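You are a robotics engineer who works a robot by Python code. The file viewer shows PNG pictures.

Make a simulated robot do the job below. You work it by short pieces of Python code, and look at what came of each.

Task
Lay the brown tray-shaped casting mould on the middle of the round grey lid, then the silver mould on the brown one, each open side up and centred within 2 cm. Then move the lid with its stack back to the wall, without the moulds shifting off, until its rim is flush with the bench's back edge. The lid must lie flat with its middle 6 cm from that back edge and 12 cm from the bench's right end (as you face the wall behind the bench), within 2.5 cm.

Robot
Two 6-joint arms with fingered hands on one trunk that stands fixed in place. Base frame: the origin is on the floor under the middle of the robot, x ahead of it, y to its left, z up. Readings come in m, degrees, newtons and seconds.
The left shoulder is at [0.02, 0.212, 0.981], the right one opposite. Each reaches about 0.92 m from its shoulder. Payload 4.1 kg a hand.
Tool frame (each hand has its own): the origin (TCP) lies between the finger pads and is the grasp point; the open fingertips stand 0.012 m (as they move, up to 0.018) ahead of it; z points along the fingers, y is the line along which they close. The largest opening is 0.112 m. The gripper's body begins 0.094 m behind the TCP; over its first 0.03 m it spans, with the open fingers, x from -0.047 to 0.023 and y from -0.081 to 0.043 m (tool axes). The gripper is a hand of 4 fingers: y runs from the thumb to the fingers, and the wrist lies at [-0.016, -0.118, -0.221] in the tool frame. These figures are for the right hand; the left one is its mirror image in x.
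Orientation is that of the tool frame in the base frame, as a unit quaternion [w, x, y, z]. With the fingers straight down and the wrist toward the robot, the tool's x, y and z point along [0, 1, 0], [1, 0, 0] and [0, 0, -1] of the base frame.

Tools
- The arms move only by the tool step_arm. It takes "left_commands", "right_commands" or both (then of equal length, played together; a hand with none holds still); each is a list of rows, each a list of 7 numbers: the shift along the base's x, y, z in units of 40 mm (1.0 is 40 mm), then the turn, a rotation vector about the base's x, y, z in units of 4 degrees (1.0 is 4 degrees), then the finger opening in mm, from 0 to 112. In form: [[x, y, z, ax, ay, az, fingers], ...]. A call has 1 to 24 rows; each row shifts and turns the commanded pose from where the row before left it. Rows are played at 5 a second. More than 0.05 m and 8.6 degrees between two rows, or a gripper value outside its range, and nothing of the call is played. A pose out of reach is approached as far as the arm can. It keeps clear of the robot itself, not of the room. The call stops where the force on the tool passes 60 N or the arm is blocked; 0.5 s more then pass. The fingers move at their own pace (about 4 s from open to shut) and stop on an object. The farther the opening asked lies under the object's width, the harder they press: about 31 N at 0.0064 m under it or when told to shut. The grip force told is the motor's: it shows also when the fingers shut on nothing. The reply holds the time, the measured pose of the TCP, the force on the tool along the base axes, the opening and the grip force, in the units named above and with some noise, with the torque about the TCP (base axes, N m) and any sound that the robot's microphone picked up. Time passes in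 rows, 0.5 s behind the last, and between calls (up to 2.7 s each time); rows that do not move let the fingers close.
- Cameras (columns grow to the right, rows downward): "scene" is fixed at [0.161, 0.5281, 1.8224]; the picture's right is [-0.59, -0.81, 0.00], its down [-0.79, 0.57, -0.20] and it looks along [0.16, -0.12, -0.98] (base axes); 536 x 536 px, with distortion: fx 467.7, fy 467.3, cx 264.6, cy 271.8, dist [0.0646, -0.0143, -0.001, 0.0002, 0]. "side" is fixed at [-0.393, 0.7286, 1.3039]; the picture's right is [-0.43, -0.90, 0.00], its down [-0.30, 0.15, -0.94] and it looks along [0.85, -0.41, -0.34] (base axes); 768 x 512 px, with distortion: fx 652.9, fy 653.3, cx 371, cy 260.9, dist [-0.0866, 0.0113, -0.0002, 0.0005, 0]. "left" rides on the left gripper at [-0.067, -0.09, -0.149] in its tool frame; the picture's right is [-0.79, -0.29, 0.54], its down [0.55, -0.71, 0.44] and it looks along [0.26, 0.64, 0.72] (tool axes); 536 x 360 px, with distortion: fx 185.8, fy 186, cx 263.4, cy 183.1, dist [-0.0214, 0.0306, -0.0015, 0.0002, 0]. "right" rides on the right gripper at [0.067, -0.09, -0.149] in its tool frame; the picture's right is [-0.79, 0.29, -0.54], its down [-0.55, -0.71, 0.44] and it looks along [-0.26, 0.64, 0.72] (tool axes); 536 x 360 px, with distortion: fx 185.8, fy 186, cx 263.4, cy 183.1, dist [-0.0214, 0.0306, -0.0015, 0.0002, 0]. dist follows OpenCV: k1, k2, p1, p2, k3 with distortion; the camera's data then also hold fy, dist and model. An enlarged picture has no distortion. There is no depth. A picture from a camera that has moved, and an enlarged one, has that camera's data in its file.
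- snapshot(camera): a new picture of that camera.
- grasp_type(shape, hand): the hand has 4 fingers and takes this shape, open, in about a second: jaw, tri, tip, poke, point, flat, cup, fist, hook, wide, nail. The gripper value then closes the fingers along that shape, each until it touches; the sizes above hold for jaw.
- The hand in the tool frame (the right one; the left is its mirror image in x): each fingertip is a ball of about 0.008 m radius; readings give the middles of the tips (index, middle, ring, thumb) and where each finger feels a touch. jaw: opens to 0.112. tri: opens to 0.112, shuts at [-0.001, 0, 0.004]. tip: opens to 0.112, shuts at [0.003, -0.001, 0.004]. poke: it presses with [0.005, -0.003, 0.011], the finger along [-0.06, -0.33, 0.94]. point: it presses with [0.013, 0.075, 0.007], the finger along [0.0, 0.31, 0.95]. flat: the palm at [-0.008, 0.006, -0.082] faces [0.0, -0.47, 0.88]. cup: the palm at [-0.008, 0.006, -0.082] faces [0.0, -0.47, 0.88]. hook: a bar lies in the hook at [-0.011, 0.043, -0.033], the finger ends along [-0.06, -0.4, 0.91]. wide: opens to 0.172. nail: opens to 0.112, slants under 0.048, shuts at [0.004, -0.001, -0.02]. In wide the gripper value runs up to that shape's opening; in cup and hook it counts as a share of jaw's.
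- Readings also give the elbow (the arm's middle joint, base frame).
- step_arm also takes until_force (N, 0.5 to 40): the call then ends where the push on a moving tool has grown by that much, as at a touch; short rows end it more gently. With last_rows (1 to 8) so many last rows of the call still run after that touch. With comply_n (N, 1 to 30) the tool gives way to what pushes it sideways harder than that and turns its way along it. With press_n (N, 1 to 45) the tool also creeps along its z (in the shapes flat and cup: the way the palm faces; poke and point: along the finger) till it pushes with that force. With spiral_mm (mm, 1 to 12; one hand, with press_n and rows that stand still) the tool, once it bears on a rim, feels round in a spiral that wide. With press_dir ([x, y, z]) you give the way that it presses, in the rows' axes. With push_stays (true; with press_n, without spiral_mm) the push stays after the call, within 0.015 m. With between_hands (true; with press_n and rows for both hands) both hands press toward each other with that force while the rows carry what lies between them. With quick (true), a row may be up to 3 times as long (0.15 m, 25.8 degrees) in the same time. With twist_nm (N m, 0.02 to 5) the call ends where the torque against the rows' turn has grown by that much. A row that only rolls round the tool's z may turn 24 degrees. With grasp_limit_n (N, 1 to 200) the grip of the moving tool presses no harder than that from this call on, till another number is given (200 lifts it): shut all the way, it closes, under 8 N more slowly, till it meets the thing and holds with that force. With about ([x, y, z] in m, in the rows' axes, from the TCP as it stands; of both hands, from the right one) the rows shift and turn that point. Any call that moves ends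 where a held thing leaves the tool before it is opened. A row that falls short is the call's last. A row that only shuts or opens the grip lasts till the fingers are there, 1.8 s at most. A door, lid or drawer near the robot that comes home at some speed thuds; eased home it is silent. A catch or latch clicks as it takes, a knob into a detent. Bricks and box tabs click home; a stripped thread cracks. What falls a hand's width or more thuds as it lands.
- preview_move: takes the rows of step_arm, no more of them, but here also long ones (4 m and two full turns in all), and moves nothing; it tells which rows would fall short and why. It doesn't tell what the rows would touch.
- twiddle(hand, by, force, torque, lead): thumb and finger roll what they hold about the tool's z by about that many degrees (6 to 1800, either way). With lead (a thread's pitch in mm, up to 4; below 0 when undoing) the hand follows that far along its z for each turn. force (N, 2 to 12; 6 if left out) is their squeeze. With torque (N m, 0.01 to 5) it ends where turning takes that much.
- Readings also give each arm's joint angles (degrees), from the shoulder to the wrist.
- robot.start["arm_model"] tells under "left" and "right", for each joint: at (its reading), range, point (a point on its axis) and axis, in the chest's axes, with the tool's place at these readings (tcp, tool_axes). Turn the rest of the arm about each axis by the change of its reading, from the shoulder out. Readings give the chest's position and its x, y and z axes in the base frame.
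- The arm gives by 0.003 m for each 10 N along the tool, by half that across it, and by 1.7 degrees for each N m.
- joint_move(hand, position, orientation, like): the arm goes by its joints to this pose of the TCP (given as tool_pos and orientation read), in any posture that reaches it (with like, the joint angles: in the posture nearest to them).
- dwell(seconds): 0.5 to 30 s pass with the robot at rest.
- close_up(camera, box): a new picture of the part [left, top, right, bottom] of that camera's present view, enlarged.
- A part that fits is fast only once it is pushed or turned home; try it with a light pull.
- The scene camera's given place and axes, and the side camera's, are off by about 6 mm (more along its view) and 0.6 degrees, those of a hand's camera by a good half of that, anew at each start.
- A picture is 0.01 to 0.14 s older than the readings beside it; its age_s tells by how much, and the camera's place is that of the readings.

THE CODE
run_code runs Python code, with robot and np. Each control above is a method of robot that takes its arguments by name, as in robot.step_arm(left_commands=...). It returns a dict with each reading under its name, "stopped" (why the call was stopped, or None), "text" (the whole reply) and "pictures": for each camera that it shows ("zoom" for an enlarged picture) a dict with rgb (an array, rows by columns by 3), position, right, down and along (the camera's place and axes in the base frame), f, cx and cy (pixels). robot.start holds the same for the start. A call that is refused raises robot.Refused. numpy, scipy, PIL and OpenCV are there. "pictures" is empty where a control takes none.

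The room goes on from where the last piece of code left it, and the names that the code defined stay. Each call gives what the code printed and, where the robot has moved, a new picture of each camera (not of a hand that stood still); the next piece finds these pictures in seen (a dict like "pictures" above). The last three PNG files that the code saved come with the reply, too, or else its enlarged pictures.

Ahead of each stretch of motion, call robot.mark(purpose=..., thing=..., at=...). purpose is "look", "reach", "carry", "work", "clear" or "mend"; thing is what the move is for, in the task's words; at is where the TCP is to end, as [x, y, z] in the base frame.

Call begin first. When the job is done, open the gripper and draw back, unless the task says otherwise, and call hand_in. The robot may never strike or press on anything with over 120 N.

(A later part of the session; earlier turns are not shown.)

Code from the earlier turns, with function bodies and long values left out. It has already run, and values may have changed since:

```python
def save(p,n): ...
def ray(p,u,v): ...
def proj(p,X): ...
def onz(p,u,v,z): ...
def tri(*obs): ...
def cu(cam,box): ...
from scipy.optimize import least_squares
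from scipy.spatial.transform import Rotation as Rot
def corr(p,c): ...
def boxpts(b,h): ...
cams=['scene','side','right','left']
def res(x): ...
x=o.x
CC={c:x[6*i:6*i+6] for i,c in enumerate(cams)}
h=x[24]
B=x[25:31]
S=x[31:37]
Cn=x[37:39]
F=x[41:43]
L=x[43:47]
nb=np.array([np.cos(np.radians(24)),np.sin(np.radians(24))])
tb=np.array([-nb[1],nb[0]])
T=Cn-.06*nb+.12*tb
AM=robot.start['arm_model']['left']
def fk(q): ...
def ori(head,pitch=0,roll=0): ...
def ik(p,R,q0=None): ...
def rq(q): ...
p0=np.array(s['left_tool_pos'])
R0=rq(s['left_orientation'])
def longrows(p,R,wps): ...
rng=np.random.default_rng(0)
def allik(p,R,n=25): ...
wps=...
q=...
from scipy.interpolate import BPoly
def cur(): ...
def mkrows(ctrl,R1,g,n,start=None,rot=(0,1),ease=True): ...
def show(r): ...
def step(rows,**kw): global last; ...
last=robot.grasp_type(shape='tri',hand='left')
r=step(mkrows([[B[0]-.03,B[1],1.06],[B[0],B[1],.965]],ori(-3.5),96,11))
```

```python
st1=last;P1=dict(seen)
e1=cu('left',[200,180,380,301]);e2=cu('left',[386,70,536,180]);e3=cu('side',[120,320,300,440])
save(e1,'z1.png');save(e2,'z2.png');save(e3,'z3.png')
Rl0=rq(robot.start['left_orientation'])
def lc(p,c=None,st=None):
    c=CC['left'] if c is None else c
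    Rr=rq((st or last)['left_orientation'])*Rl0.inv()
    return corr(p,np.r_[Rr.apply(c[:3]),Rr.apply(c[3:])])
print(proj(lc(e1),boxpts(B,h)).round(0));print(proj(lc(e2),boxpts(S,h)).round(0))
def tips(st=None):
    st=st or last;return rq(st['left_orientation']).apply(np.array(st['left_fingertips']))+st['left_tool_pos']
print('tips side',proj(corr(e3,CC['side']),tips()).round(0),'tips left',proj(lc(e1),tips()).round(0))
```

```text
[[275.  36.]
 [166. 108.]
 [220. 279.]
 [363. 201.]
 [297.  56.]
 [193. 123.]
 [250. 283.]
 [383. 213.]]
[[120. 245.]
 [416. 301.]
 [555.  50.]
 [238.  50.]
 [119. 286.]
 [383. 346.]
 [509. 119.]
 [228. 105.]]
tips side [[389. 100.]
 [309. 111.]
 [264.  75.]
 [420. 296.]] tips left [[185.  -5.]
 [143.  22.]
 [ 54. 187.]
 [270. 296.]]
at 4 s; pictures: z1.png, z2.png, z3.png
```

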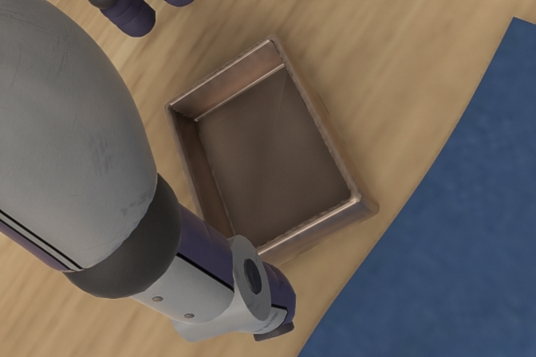

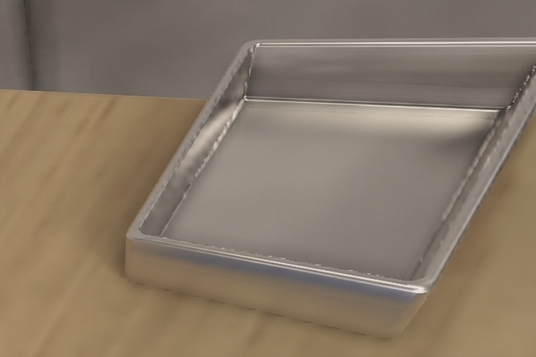

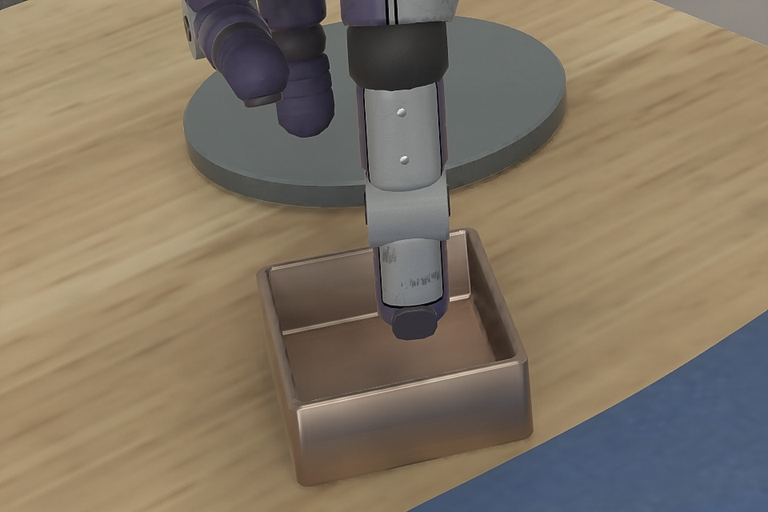

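```python
extraB=[(e1,st1,{0:(274,33),1:(164,104),3:(361,200),7:(380,210)})]
extraS=[(e2,st1,{0:(125,235),1:(430,291),3:(250,38),4:(125,279),5:(395,341)})]
extraT=[('side',e3,tips(st1)[1],(304,108)),('side',e3,tips(st1)[3],(413,298))]
def res2(x):
    r=list(res(x));C={c:x[6*i:6*i+6] for i,c in enumerate(cams)};h=x[24]
    for ex,b in((extraB,x[25:31]),(extraS,x[31:37])):
        pts=boxpts(b,h)
        for p,st,ob in ex:
            for i,uv in ob.items():
                o,d=ray(lc(p,C['left'],st),*uv);r+=list(np.cross(pts[i]-o,d)/.0006)
    for c,p,X,uv in extraT:
        o,d=ray(corr(p,C[c]),*uv);r+=list(np.cross(X-o,d)/.001)
    return np.array(r)
def refit():
    global x,CC,h,B,S,Cn,F,L
    o=least_squares(res2,x,x_scale=.01);x=o.x
    CC={c:x[6*i:6*i+6] for i,c in enumerate(cams)}
    print(o.cost,len(o.fun));print({c:(v[:3],np.degrees(v[3:])) for c,v in CC.items()})
    h=x[24];B=x[25:31];S=x[31:37];Cn=x[37:39];F=x[41:43];L=x[43:47]
    print('h',h,'B',B,np.degrees(B[2]),'S',S,np.degrees(S[2]),'Cn',Cn,'F',F,'L',L)
    print('sd',np.sqrt(np.diag(np.linalg.inv(o.jac.T@o.jac)))[24:])
refit()
```

```text
35.200283763406766 226
{'scene': (array([ 0.0019, -0.0009, -0.0026]), array([-0.3355,  0.3055,  0.3381])), 'side': (array([ 0.0022, -0.0013, -0.0012]), array([ 0.1913,  0.0319, -0.0474])), 'right': (array([0.0001, 0.0005, 0.001 ]), array([-0.1439, -0.3153, -0.0137])), 'left': (array([-0.0027, -0.0003, -0.0043]), array([ 0.0233, -0.0699, -0.0577]))}
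h 0.9020909209966196 B [ 0.2454  0.6176 -0.0609  0.0739  0.0587  0.0231] -3.4884960691420486 S [0.2342 0.4221 2.0036 0.0739 0.0588 0.023 ] 114.79745707400734 Cn [0.6075 0.5505] F [0.0206 0.2861] L [0.4021 0.5876 0.0594 0.0089]
sd [0.001  0.0007 0.0005 0.0033 0.0003 0.0003 0.0003 0.0006 0.0007 0.0036
 0.0004 0.0003 0.0003 0.0018 0.0012 0.0008 0.0008 0.0018 0.002  0.0011
 0.0008 0.0003 0.0005]
at 4 s; pictures: none, as the robot has not moved
```

```python
robot.mark(purpose='reach',thing='brown casting mould',at=[float(B[0]),float(B[1]),.919])
rows=mkrows([[B[0],B[1],.919]],ori(-3.5),[96,96,96,92,86],5)+[[0,0,0,0,0,0,64]]*2
r=step(rows,grasp_limit_n=12);print([l for l in r['text'].split('\n') if 'touch' in l or 'sound' in l])
f1=cu('left',[190,140,370,300]);f2=cu('side',[120,340,300,460]);save(f1,'z1.png');save(f2,'z2.png')
```

```text
stopped None t 6.1
  left_tool_pos [0.2449, 0.6178, 0.9201]
  left_orientation [0.001, 0.728, 0.686, 0.0]
  left_contact_force [0.8, -0.8, -0.4]
  left_mean force [-0.26, -0.21, 0.24]
  left_ft_torque [0.0, -0.04, 0.03]
  left_gripper_width 0.0721
  left_finger_force 12.3
  left_shape tri
  left_fingertips [[-0.0095, 0.0444, 0.0048], [0.0116, 0.044, 0.0036], [0.027, -0.0232, -0.0554], [0.0006, -0.0424, 0.0041]]
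  left_touch [[-0.0095, 0.0378, 0.0051], [0.011, 0.0378, 0.0041], None, [0.0001, -0.0369, 0.004]]
  left_joint angles [64.7, 8.1, 0.0, 95.4, 34.9, 50.4, -91.4]
  left joints allow a turn about the tool's z of [120.0, -30.0]
['left_touch: [[-0.0095, 0.0378, 0.0051], [0.011, 0.0378, 0.0041], -, [0.0001, -0.0369, 0.004]]']
at 6 s; pictures: scene, left, side, z1.png, z2.png
```

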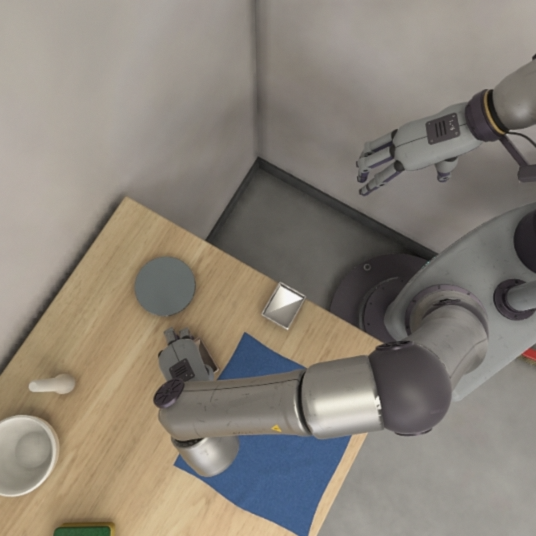

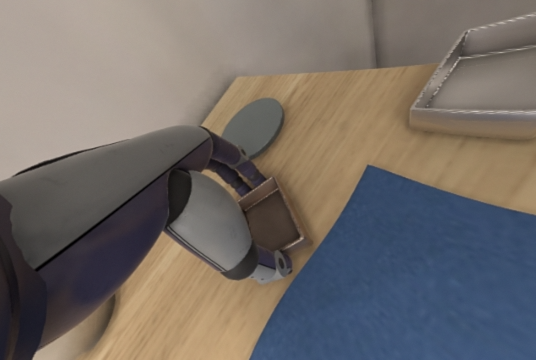

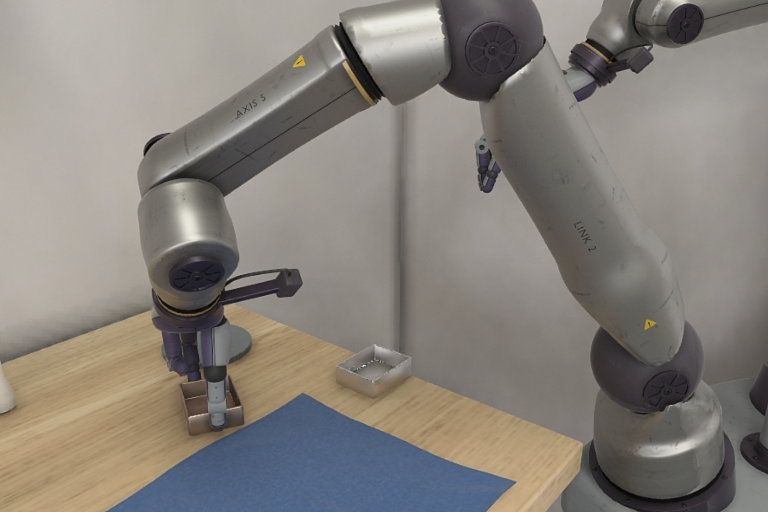

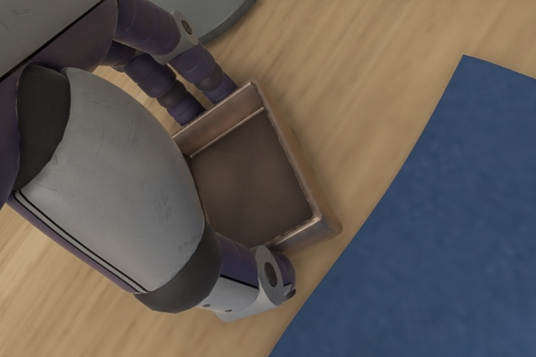

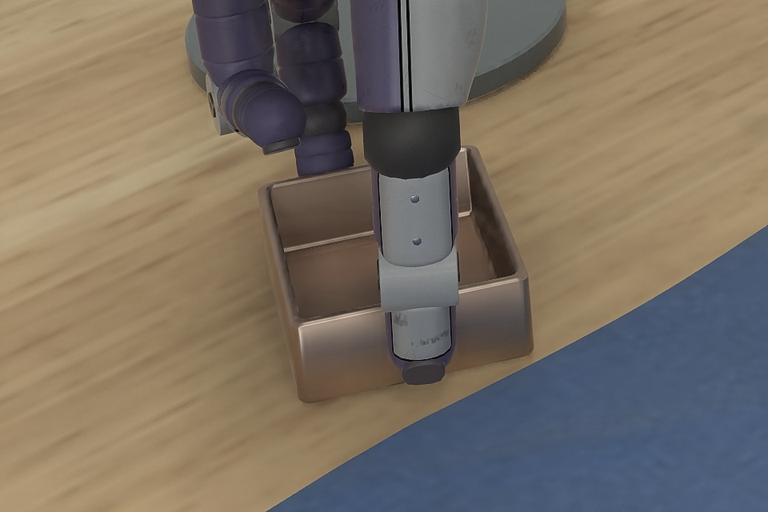

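```python
st2=last
robot.mark(purpose='carry',thing='brown casting mould',at=[float(L[0]),float(L[1]),.929])
p,R=cur()
r=step(mkrows([p+[0,0,.055],[L[0],L[1],.98],[L[0],L[1],.938]],ori(-65.5),64,13,rot=(.08,.95)))
g1=cu('left',[190,140,370,300]);g2=cu('side',[120,280,300,400]);save(g1,'z1.png');save(g2,'z2.png')
```

```text
stopped None t 9.2
  left_tool_pos [0.4012, 0.5896, 0.9361]
  left_orientation [0.001, 0.977, 0.212, 0.0]
  left_contact_force [0.8, -0.6, -2.6]
  left_ft_torque [-0.01, 0.01, 0.03]
  left_gripper_width 0.0719
  left_finger_force 11.6
  left_shape tri
  left_fingertips [[-0.0095, 0.0444, 0.0048], [0.0116, 0.044, 0.0036], [0.0283, -0.0239, -0.0628], [0.0006, -0.0424, 0.0041]]
  left_touch [[-0.0101, 0.0374, 0.0055], [0.0115, 0.0375, 0.0037], None, [0.0, -0.0362, 0.0047]]
  left_joint angles [42.7, 37.0, 0.0, 43.5, 20.6, 97.8, -107.8]
  left joints allow a turn about the tool's z of [10.0, -80.0]
at 9 s; pictures: scene, left, side, z1.png, z2.png
```

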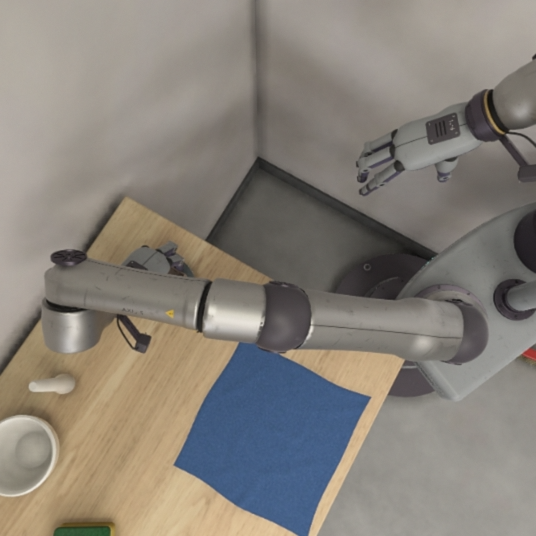

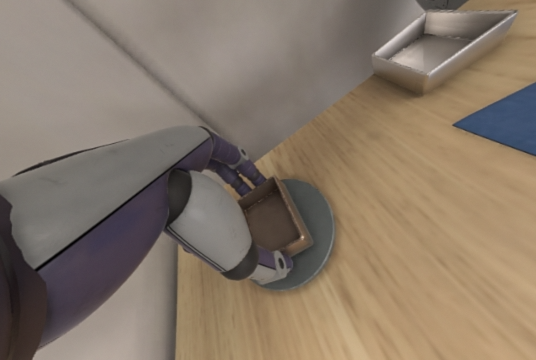

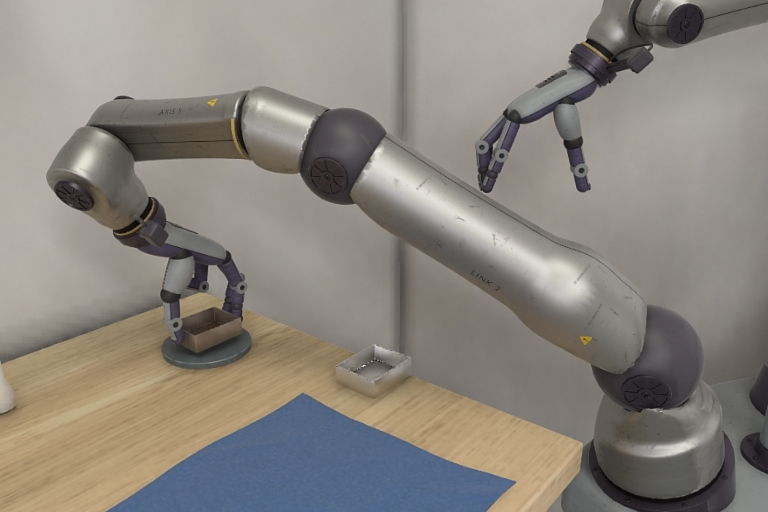

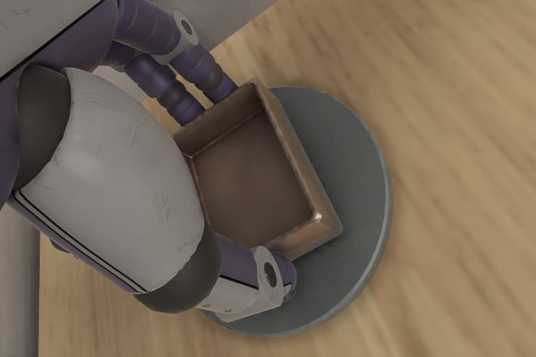

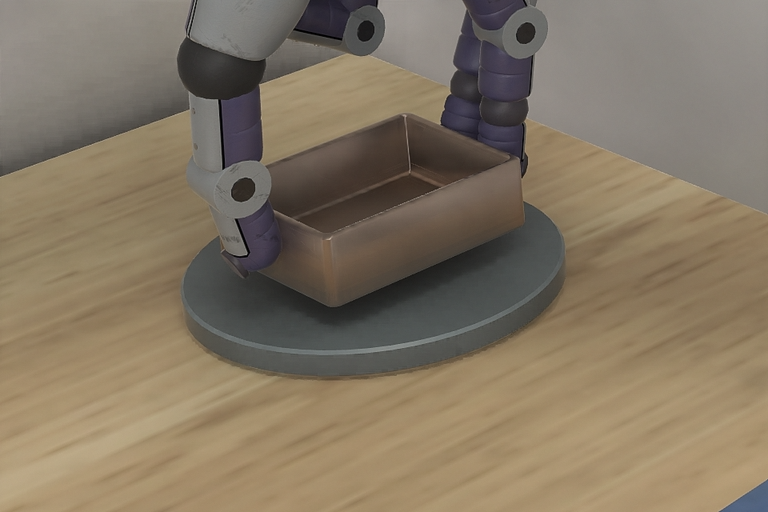

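```python
st3=last
def fitbox(obs,b0,z0,dims=(.0739,.0587,.0231)):
    def f(v):
        pts=boxpts([v[0],v[1],v[2],*dims],v[3]);r=[]
        for p,ob in obs:
            for i,uv in ob.items():
                o,d=ray(p,*uv);r+=list(np.cross(pts[i]-o,d)*1000)
        return r
    o=least_squares(f,[*b0,z0]);print('box',o.x,np.degrees(o.x[2]),'rms',np.sqrt(np.mean(o.fun**2)));return o.x
def fitlid(obs,z=None):
    z=z or h+L[3]
    P=np.array([onz(p,*uv,z)[:2] for p,l in obs for uv in l])
    o=least_squares(lambda c:(np.linalg.norm(P-c,axis=1)-L[2])*1000,P.mean(0));print('lid',o.x,o.fun.round(1));return o.x
fitbox([(lc(g1),{0:(254,79),3:(321,217),7:(343,230)}),(corr(g2,CC['side']),{0:(521,158),1:(406,112),3:(329,237),7:(334,309),4:(526,222)})],[L[0],L[1],np.radians(-65)],.918)
fitlid([(lc(g1),[(290,86),(350,112),(388,200),(350,290),(280,333)])])
fitlid([(corr(g2,CC['side']),[(181,293),(565,250),(330,355),(480,325)])])
g3=cu('left',[360,0,536,118]);save(g3,'z1.png');print(proj(lc(g3),boxpts(S,h)).round(0))
```

```text
box [ 0.4029  0.5875 -1.1441  0.9187] -65.54949694074661 rms 0.8646019976748205
lid [0.4041 0.5899] [-0.5 -0.6  1.2 -0.5 -0.7]
lid [0.4019 0.5875] [-0.5 -0.   0.6 -0.6]
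[[234. 212.]
 [449.  63.]
 [224.  31.]
 [ 71. 149.]
 [227. 272.]
 [421. 142.]
 [219.  95.]
 [ 77. 201.]]
at 9 s; pictures: z1.png
```

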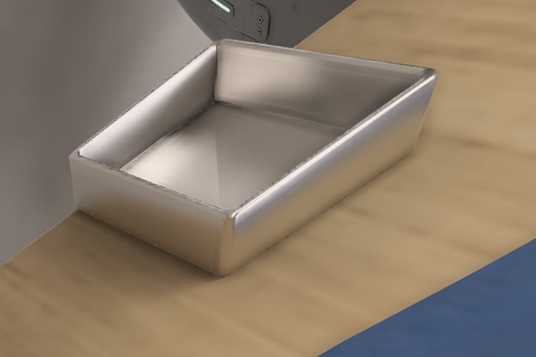

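```python
r=step([[0,0,-.004/.04,0,0,0,64],[0,0,-.003/.04,0,0,0,64],[0,0,-.0015/.04,0,0,0,64],[0,0,-.001/.04,0,0,0,64]],until_force=3.5)
```

```text
stopped None t 10.3
  left_tool_pos [0.4035, 0.5869, 0.9295]
  left_orientation [0.001, 0.977, 0.212, 0.0]
  left_contact_force [-0.3, -0.9, -1.5]
  left_ft_torque [0.02, -0.01, -0.02]
  left_gripper_width 0.0718
  left_finger_force 11.8
  left_shape tri
  left_fingertips [[-0.0095, 0.0444, 0.0048], [0.0116, 0.044, 0.0036], [0.0283, -0.0239, -0.0628], [0.0006, -0.0424, 0.0041]]
  left_touch [[-0.0102, 0.038, 0.0043], [0.0103, 0.038, 0.0036], None, [0.0002, -0.0369, 0.0044]]
  left_joint angles [42.8, 37.2, 0.0, 44.7, 20.5, 96.5, -108.3]
  left joints allow a turn about the tool's z of [20.0, -80.0]
at 10 s; pictures: scene, left, side
```

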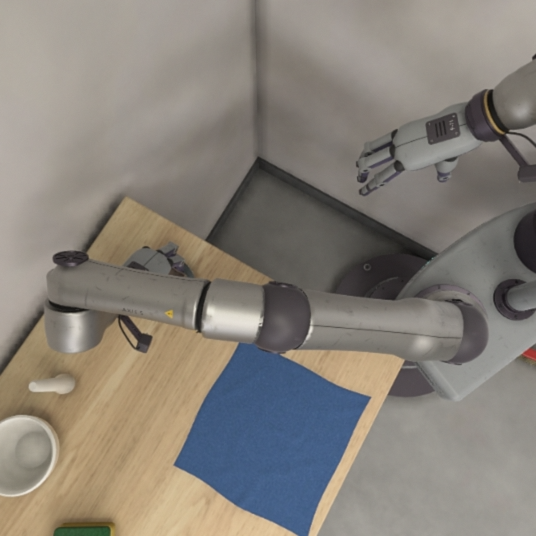

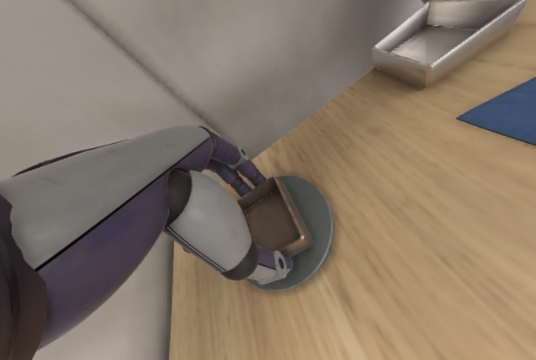

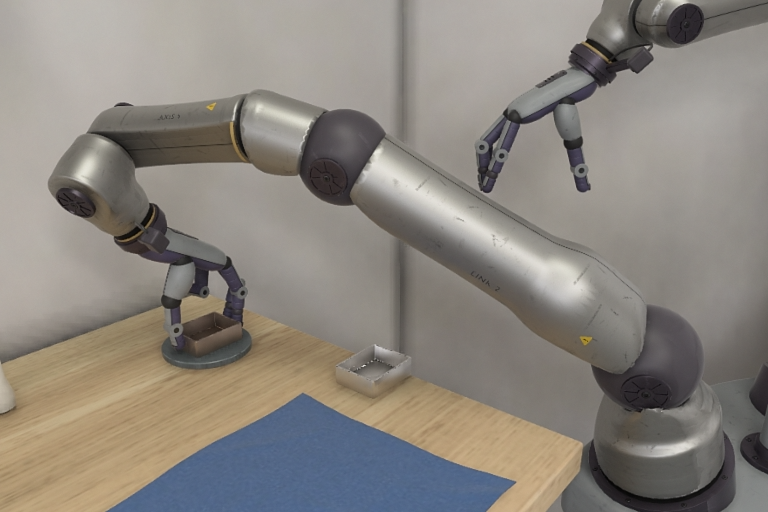

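```python
st4=last
g4=cu('side',[143,285,271,371]);save(g4,'z1.png')
print(proj(corr(g4,CC['side']),boxpts([.4035,.5865,np.radians(-65.5),.0739,.0587,.0231],h+L[3])).round(0))
```

```text
[[594. 223.]
 [432. 155.]
 [160. 261.]
 [321. 338.]
 [601. 315.]
 [440. 244.]
 [171. 355.]
 [331. 435.]]
at 10 s; pictures: z1.png
```

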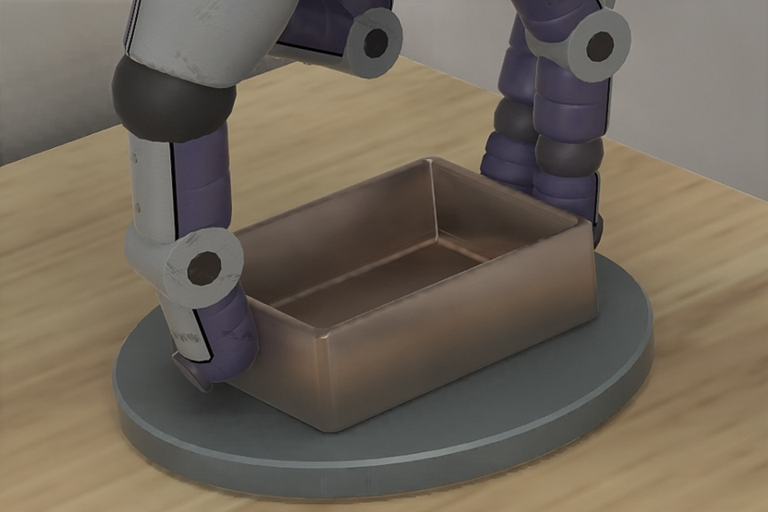

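```python
r=step([[0,0,-.001/.04,0,0,0,64],[0,0,0,0,0,0,88]])
if r['left_gripper_width']>.082:
    robot.mark(purpose='reach',thing='silver mould',at=[float(S[0]),float(S[1]),.919])
    p,R=cur()
    rows=mkrows([p+[0,0,.07],p+[0,0,.07],[S[0],S[1],1.0],[S[0],S[1],.99],[S[0],S[1],.9195]],ori(-65.2),96,16)
    print((p+np.cumsum(np.array(rows)[:,:3],0)*.04).round(3))
    r=step(rows)
    k1=cu('left',[190,140,370,300]);k2=cu('side',[310,328,438,413]);k3=cu('scene',[120,241,210,331]);save(k1,'z1.png');save(k2,'z2.png');save(k3,'z3.png')
```

```text
stopped None t 12.0
  left_tool_pos [0.4033, 0.5878, 0.9266]
  left_orientation [0.001, 0.977, 0.212, 0.0]
  left_contact_force [-0.1, 0.4, -0.4]
  left_ft_torque [-0.01, -0.03, 0.0]
  left_gripper_width 0.0893
  left_finger_force 0.0
  left_shape tri
  left_fingertips [[-0.0116, 0.0508, 0.0054], [0.0102, 0.0518, 0.0037], [0.0269, -0.0205, -0.0465], [-0.0004, -0.053, 0.0029]]
  left_joint angles [42.9, 37.0, 0.0, 45.6, 20.5, 95.9, -108.6]
  left joints allow a turn about the tool's z of [20.0, -80.0]
[[0.403 0.588 0.935]
 [0.403 0.587 0.948]
 [0.399 0.584 0.965]
 [0.389 0.573 0.978]
 [0.373 0.558 0.986]
 [0.356 0.541 0.99 ]
 [0.337 0.523 0.992]
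 [0.318 0.504 0.992]
 [0.298 0.485 0.991]
 [0.28  0.467 0.988]
 [0.262 0.45  0.982]
 [0.247 0.435 0.973]
 [0.238 0.426 0.958]
 [0.235 0.423 0.941]
 [0.234 0.422 0.928]
 [0.234 0.422 0.92 ]]
stopped None t 16.1
  left_tool_pos [0.2355, 0.4222, 0.9208]
  left_orientation [0.0, 0.976, 0.216, 0.001]
  left_contact_force [-1.4, -0.4, -0.6]
  left_ft_torque [0.01, 0.04, 0.01]
  left_gripper_width 0.0971
  left_finger_force 0.0
  left_shape tri
  left_fingertips [[-0.0109, 0.0562, 0.0054], [0.0104, 0.055, 0.0041], [0.0266, -0.0217, -0.045], [0.0003, -0.057, 0.0026]]
  left_joint angles [43.5, 0.8, 0.0, 114.3, 22.7, 65.3, -121.0]
  left joints allow a turn about the tool's z of [110.0, -70.0]
at 16 s; pictures: scene, left, side, z1.png, z2.png, z3.png
```

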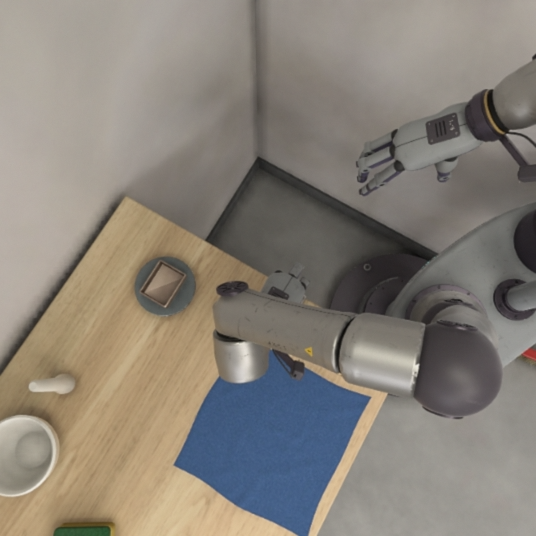

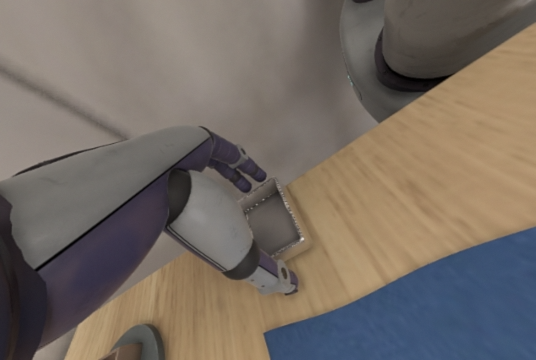

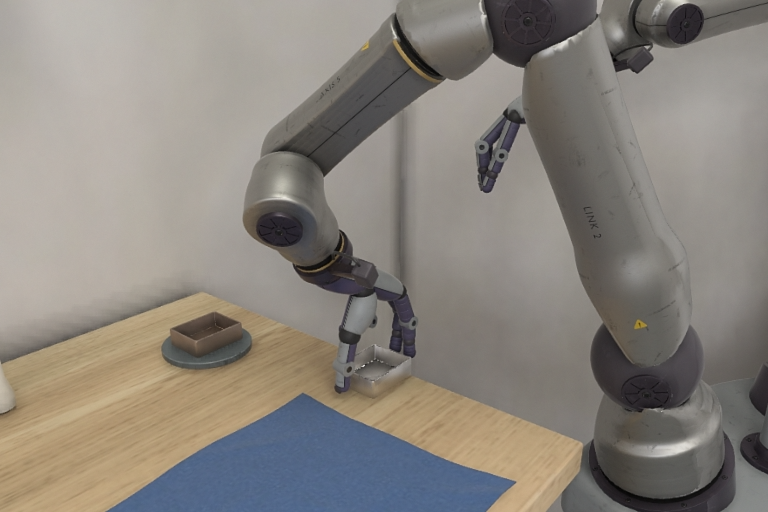

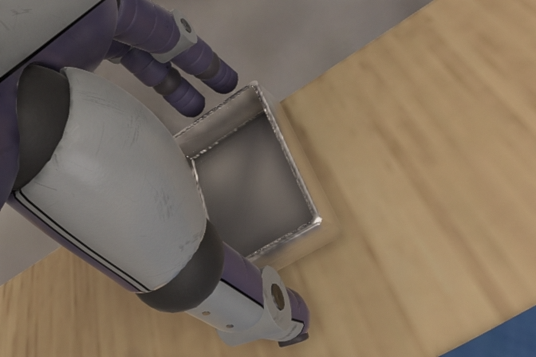

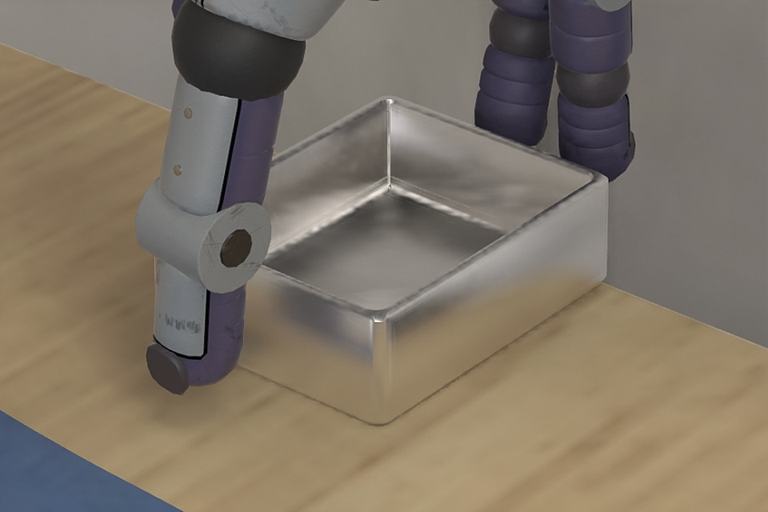

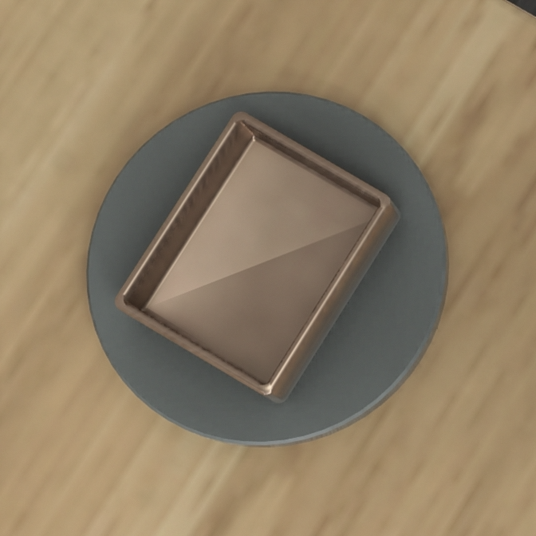

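```python
k4=cu('side',[143,285,271,371])
B2=fitbox([(corr(k3,CC['scene']),{0:(393,198),1:(237,109),2:(112,305),3:(271,398)}),(corr(k4,CC['side']),{0:(591,222),1:(430,155),3:(322,337),7:(330,435)})],[L[0],L[1],np.radians(-65)],.911)
r=step([[0,0,0,0,0,0,64]],grasp_limit_n=12)
st5=last
if r['left_finger_force']>8 and .068<r['left_gripper_width']<.077:
    robot.mark(purpose='carry',thing='silver mould',at=[float(B2[0]),float(B2[1]),.952])
    p,R=cur()
    rows=mkrows([p+[0,0,.075],p+[0.02,0.02,.075],[B2[0],B2[1],1.005],[B2[0],B2[1],.961]],ori(24.5),64,18,rot=(.04,1))
    print((p+np.cumsum(np.array(rows)[:,:3],0)*.04).round(3),np.abs(np.array(rows)[:,5]).max()*4)
    r=step(rows)
    m1=cu('left',[190,140,370,300]);m2=cu('side',[130,270,290,377]);save(k4,'z0.png');save(m1,'z1.png');save(m2,'z2.png')
```

```text
box [ 0.4025  0.5871 -1.1384  0.9116] -65.22604496171886 rms 0.2967922917374469
stopped None t 17.6
  left_tool_pos [0.2354, 0.4221, 0.9206]
  left_orientation [0.0, 0.976, 0.216, 0.001]
  left_contact_force [-0.1, -0.1, 0.3]
  left_mean force [-0.2, -0.05, 0.09]
  left_ft_torque [-0.02, 0.02, -0.03]
  left_gripper_width 0.0699
  left_finger_force 12.3
  left_shape tri
  left_fingertips [[-0.0096, 0.0427, 0.004], [0.0105, 0.0416, 0.0042], [0.0266, -0.0232, -0.0539], [0.0, -0.0436, 0.0021]]
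  left_touch [[-0.0102, 0.0367, 0.0038], [0.0112, 0.0363, 0.0042], None, [-0.0004, -0.0375, 0.0035]]
  left_joint angles [43.5, 0.9, 0.0, 114.3, 22.7, 65.3, -121.0]
  left joints allow a turn about the tool's z of [110.0, -70.0]
[[0.235 0.422 0.927]
 [0.236 0.423 0.937]
 [0.238 0.424 0.95 ]
 [0.242 0.429 0.963]
 [0.251 0.438 0.975]
 [0.263 0.45  0.983]
 [0.277 0.464 0.988]
 [0.292 0.478 0.991]
 [0.308 0.493 0.992]
 [0.323 0.508 0.992]
 [0.338 0.523 0.992]
 [0.352 0.537 0.99 ]
 [0.366 0.551 0.988]
 [0.378 0.563 0.984]
 [0.388 0.573 0.98 ]
 [0.396 0.581 0.974]
 [0.401 0.586 0.967]
 [0.402 0.587 0.961]] 6.987952592195542
stopped stopped in row 6 (left hand): the held thing left the tool; the commanded pose is now the measured one t 19.1
  left_tool_pos [0.2528, 0.4417, 0.9761]
  left_orientation [0.0, 0.93, 0.367, 0.0]
  left_contact_force [0.8, 0.0, -0.3]
  left_ft_torque [-0.02, 0.02, 0.0]
  left_gripper_width 0.0619
  left_finger_force 0.0
  left_shape tri
  left_fingertips [[-0.01, 0.0399, 0.0044], [0.0109, 0.0394, 0.0053], [0.0276, -0.0225, -0.0503], [0.0, -0.0401, 0.0043]]
  left_joint angles [43.2, -4.8, 0.0, 108.5, 24.8, 65.6, -102.9]
  left joints allow a turn about the tool's z of [120.0, -50.0]
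at 19 s; pictures: scene, left, side, z0.png, z1.png, z2.png
```

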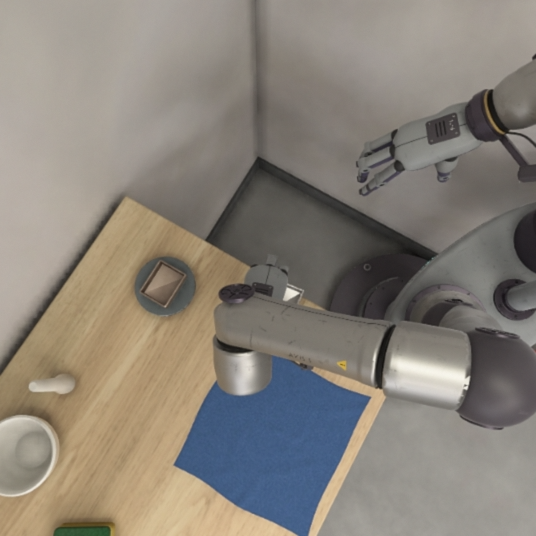

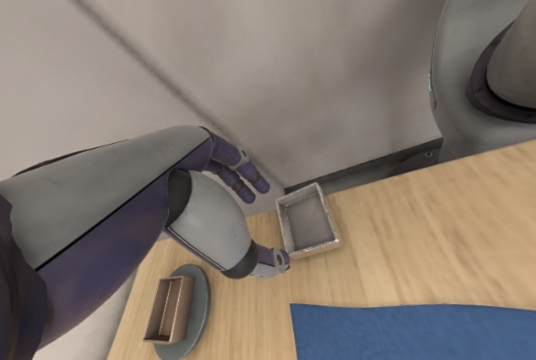

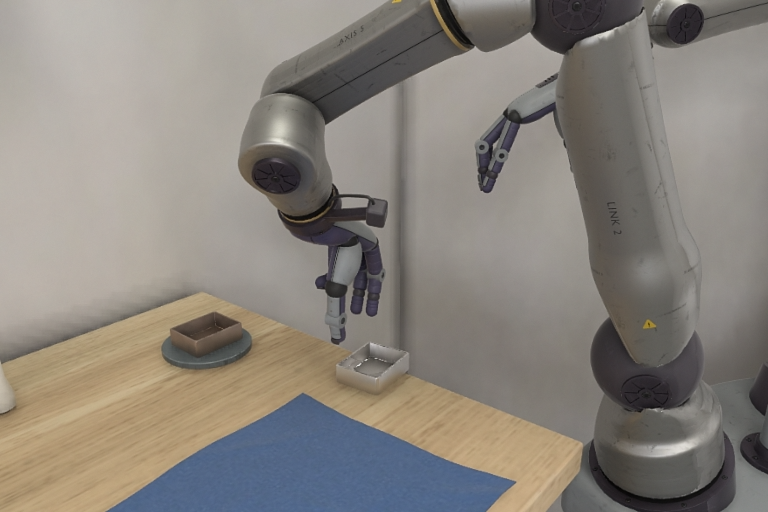

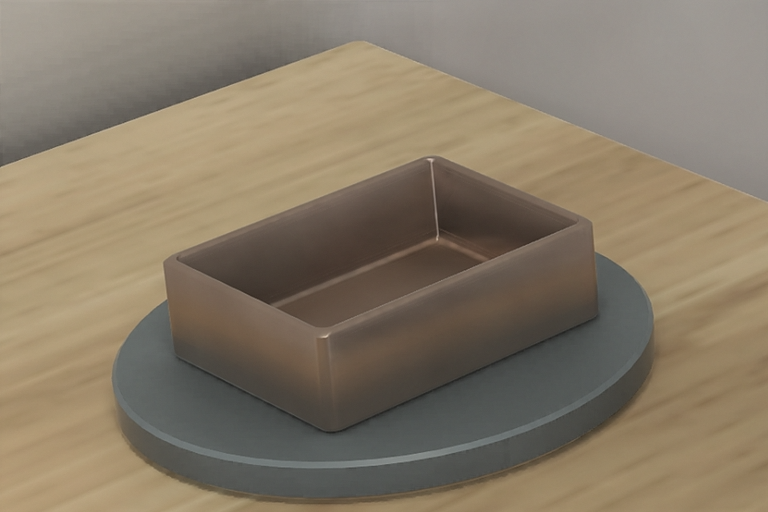

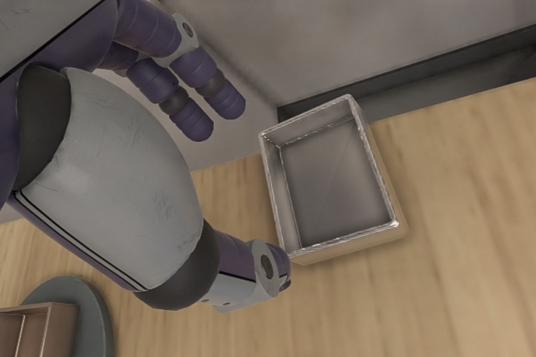

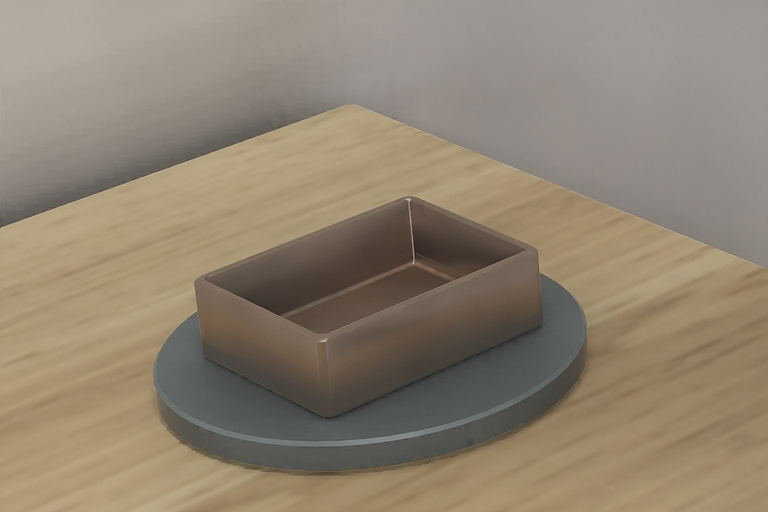

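```python
st6=last
print(last['text'])
print(st5['text'])
m3=cu('side',[310,322,438,407]);m4=cu('right',[137,101,227,161]);m5=cu('left',[240,172,380,266]);save(m3,'z1.png');save(m4,'z2.png');save(m5,'z3.png')
```

```text
t: 19.1
left_tool_pos: [0.2528, 0.4417, 0.9761]
left_orientation: [0.0, 0.93, 0.367, 0.0]
left_contact_force: [0.8, 0.0, -0.3]
left_ft_torque: [-0.02, 0.02, 0.0]
left_gripper_width: 0.0619
left_finger_force: 0.0
left_shape: tri
left_fingertips: [[-0.01, 0.0399, 0.0044], [0.0109, 0.0394, 0.0053], [0.0276, -0.0225, -0.0503], [0.0, -0.0401, 0.0043]]
left_joint angles: [43.2, -4.8, 0.0, 108.5, 24.8, 65.6, -102.9]
left_elbow: [0.0222, 0.3427, 1.3301]
right_tool_pos: [0.2736, 0.169, 1.1077]
right_orientation: [0.0, 0.262, 0.965, 0.0]
right_contact_force: [0.6, -0.4, 0.3]
right_ft_torque: [0.01, 0.01, -0.02]
right_gripper_width: 0.1116
right_finger_force: 0.2
right_shape: jaw
right_fingertips: [[0.0122, 0.0631, 0.0044], [-0.0108, 0.0642, 0.0042], [-0.0341, 0.0645, -0.0003], [-0.001, -0.0639, 0.0025]]
right_joint angles: [-68.9, 19.1, 0.0, 103.7, -18.8, 40.4, 18.7]
right_elbow: [0.0753, -0.19, 1.3498]
left joints allow a turn about the tool's z of: [120.0, -50.0]
chest position: [-0.0007, 0.001, 0.981]
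chest axes: [[1.0, 0.0, 0.0], [0.0, 1.0, -0.0001], [0.0, 0.0001, 1.0]]
stopped in row 6 (left hand): the held thing left the tool; the commanded pose is now the measured one
t: 17.6
left_tool_pos: [0.2354, 0.4221, 0.9206]
left_orientation: [0.0, 0.976, 0.216, 0.001]
left_contact_force: [-0.1, -0.1, 0.3]
left_mean force: [-0.2, -0.05, 0.09]
left_ft_torque: [-0.02, 0.02, -0.03]
left_gripper_width: 0.0699
left_finger_force: 12.3
left_shape: tri
left_fingertips: [[-0.0096, 0.0427, 0.004], [0.0105, 0.0416, 0.0042], [0.0266, -0.0232, -0.0539], [0.0, -0.0436, 0.0021]]
left_touch: [[-0.0102, 0.0367, 0.0038], [0.0112, 0.0363, 0.0042], -, [-0.0004, -0.0375, 0.0035]]
left_joint angles: [43.5, 0.9, 0.0, 114.3, 22.7, 65.3, -121.0]
left_elbow: [0.0493, 0.3673, 1.3196]
right_tool_pos: [0.2736, 0.1689, 1.1078]
right_orientation: [0.0, 0.262, 0.965, 0.0]
right_contact_force: [-0.1, -0.1, 0.0]
right_mean force: [-0.26, -0.01, -0.34]
right_ft_torque: [0.01, -0.02, 0.01]
right_gripper_width: 0.1116
right_finger_force: 0.1
right_shape: jaw
right_fingertips: [[0.0122, 0.0631, 0.0044], [-0.0108, 0.0642, 0.0042], [-0.0341, 0.0645, -0.0003], [-0.001, -0.0639, 0.0025]]
right_joint angles: [-68.9, 19.1, 0.0, 103.6, -18.8, 40.4, 18.7]
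right_elbow: [0.0753, -0.19, 1.3498]
left joints allow a turn about the tool's z of: [110.0, -70.0]
chest position: [-0.0007, 0.001, 0.981]
chest axes: [[1.0, 0.0, 0.0], [0.0, 1.0, 0.0], [0.0, 0.0, 1.0]]
at 19 s; pictures: z1.png, z2.png, z3.png
```

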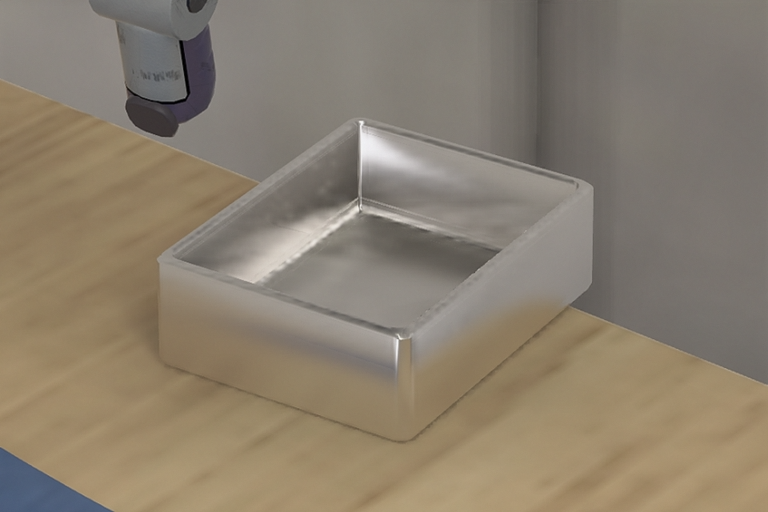

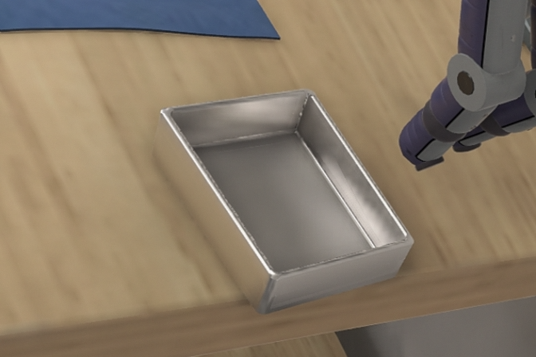

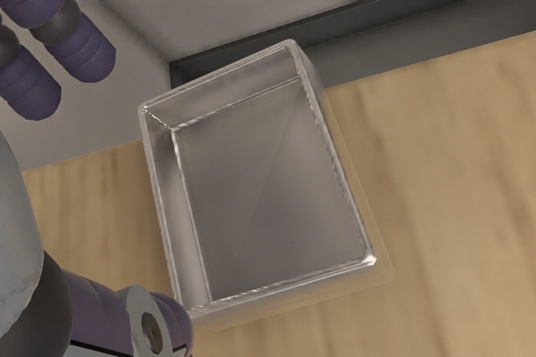

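```python
S2=fitbox([(corr(m3,CC['side']),{3:(357,115),2:(597,184),1:(407,337),0:(156,258),5:(406,444),4:(159,363),6:(594,285)}),
(corr(m4,CC['right']),{1:(160,108),0:(311,88),3:(415,241),2:(272,277),6:(262,315)}),
(lc(m5),{3:(137,105),2:(294,37),1:(378,263),5:(395,279)})],S[:3],h)
print('from bench end',(S2[:2]-Cn)@tb)
```

```text
box [0.2413 0.4204 2.1244 0.9017] 121.72084080942476 rms 0.6159986379484902
from bench end 0.030040463111957395
at 19 s; pictures: none, as the robot has not moved
```

```python
hd=np.degrees(S2[2])-180
robot.mark(purpose='mend',thing='silver mould',at=[float(S2[0]),float(S2[1]),.917])
p,R=cur()
rows=mkrows([[S2[0],S2[1],.976],[S2[0],S2[1],.975],[S2[0],S2[1],.9165]],ori(hd),96,10,rot=(0,.6))
print((p+np.cumsum(np.array(rows)[:,:3],0)*.04).round(3))
r=step(rows)
n1=cu('left',[190,140,370,300]);n2=cu('side',[310,322,438,407]);save(n1,'z1.png');save(n2,'z2.png')
```

```text
[[0.251 0.438 0.976]
 [0.248 0.433 0.976]
 [0.244 0.426 0.973]
 [0.242 0.422 0.965]
 [0.242 0.421 0.955]
 [0.241 0.421 0.944]
 [0.241 0.42  0.935]
 [0.241 0.42  0.927]
 [0.241 0.42  0.92 ]
 [0.241 0.42  0.916]]
stopped None t 21.6
  left_tool_pos [0.2434, 0.4209, 0.9163]
  left_orientation [0.001, 0.961, 0.275, -0.001]
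  left_contact_force [0.6, 0.6, 0.1]
  left_ft_torque [-0.01, 0.01, -0.03]
  left_gripper_width 0.0976
  left_finger_force 0.1
  left_shape tri
  left_fingertips [[-0.0108, 0.0541, 0.0054], [0.0108, 0.0553, 0.0055], [0.0271, -0.0216, -0.0466], [0.0009, -0.0571, 0.004]]
  left_joint angles [43.8, 0.5, 0.0, 115.7, 25.0, 61.1, -116.9]
  left joints allow a turn about the tool's z of [110.0, -60.0]
at 22 s; pictures: scene, left, side, z1.png, z2.png
```

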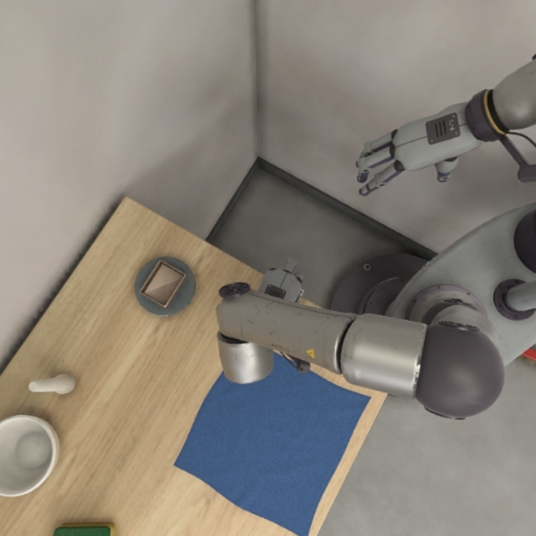

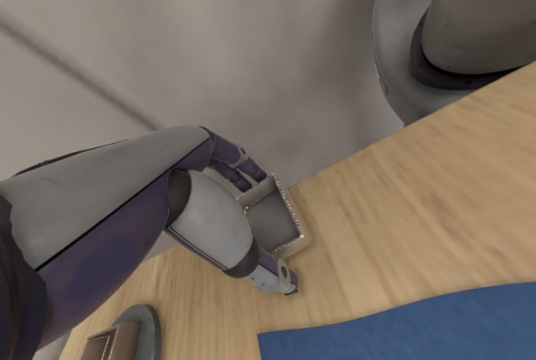

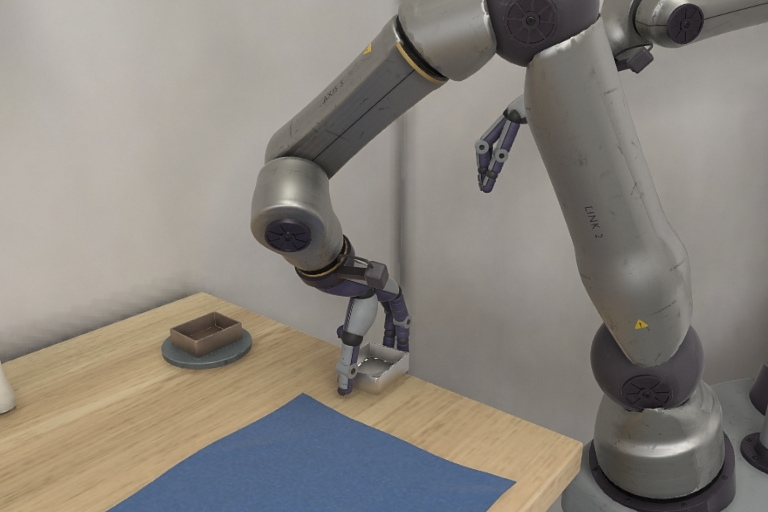

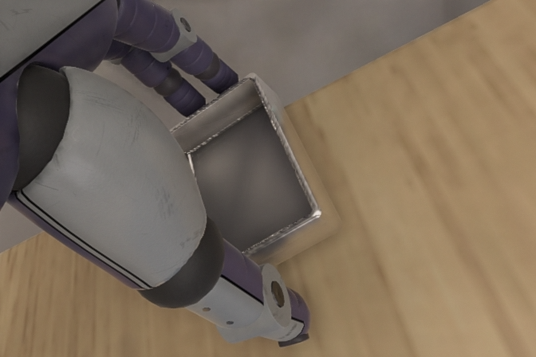

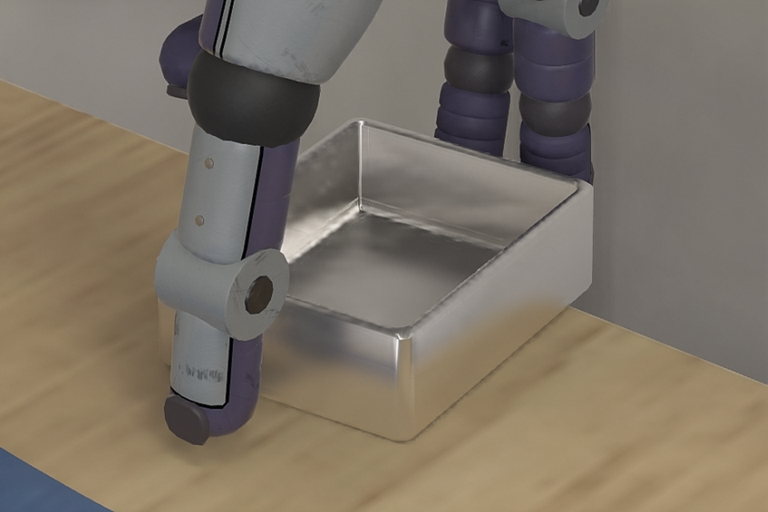

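```python
r=step([[0,0,0,0,0,0,60]]*2,grasp_limit_n=26);st7=last
n1=cu('left',[190,140,370,300])
if r['left_finger_force']>15:
    robot.mark(purpose='carry',thing='silver mould',at=[float(B2[0]),float(B2[1]),.948])
    r=step([[0,0,.003/.04,0,0,0,60],[0,.002/.04,.005/.04,0,0,0,60],[0.001/.04,.003/.04,.004/.04,0,0,0,60],[0,0,0,0,0,0,60],[0,0,0,0,0,0,60]])
n2=cu('left',[190,140,370,300]);n3=cu('side',[310,322,438,407]);save(n1,'z1.png');save(n2,'z2.png');save(n3,'z3.png')
```

```text
stopped None t 23.3
  left_tool_pos [0.2435, 0.4207, 0.9162]
  left_orientation [0.001, 0.961, 0.275, -0.002]
  left_contact_force [-0.5, -0.3, 0.1]
  left_mean force [0.04, 0.14, -0.17]
  left_ft_torque [0.01, 0.04, -0.01]
  left_gripper_width 0.0706
  left_finger_force 25.9
  left_shape tri
  left_fingertips [[-0.0102, 0.0409, 0.0056], [0.011, 0.0406, 0.0041], [0.0269, -0.024, -0.0578], [-0.0002, -0.0452, 0.0038]]
  left_touch [[-0.0094, 0.0361, 0.0053], [0.0109, 0.0364, 0.0043], None, [-0.0008, -0.0388, 0.0039]]
  left_joint angles [43.7, 0.5, 0.0, 115.7, 24.9, 61.0, -116.8]
  left joints allow a turn about the tool's z of [110.0, -60.0]
stopped None t 24.5
  left_tool_pos [0.2418, 0.4261, 0.9294]
  left_orientation [0.001, 0.961, 0.275, -0.001]
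  left_contact_force [-0.6, 0.4, -1.8]
  left_mean force [-0.21, 0.17, -1.86]
  left_ft_torque [0.0, 0.0, 0.02]
  left_gripper_width 0.0705
  left_finger_force 26.2
  left_shape tri
  left_fingertips [[-0.0101, 0.0399, 0.0047], [0.0105, 0.04, 0.0036], [0.0266, -0.0245, -0.0631], [-0.0002, -0.0452, 0.0038]]
  left_touch [[-0.0093, 0.0363, 0.0052], [0.0116, 0.0359, 0.0038], None, [0.0, -0.039, 0.0043]]
  left_joint angles [43.9, -0.2, 0.0, 113.7, 24.4, 63.6, -115.8]
  left joints allow a turn about the tool's z of [110.0, -60.0]
at 24 s; pictures: scene, left, side, z1.png, z2.png, z3.png
```

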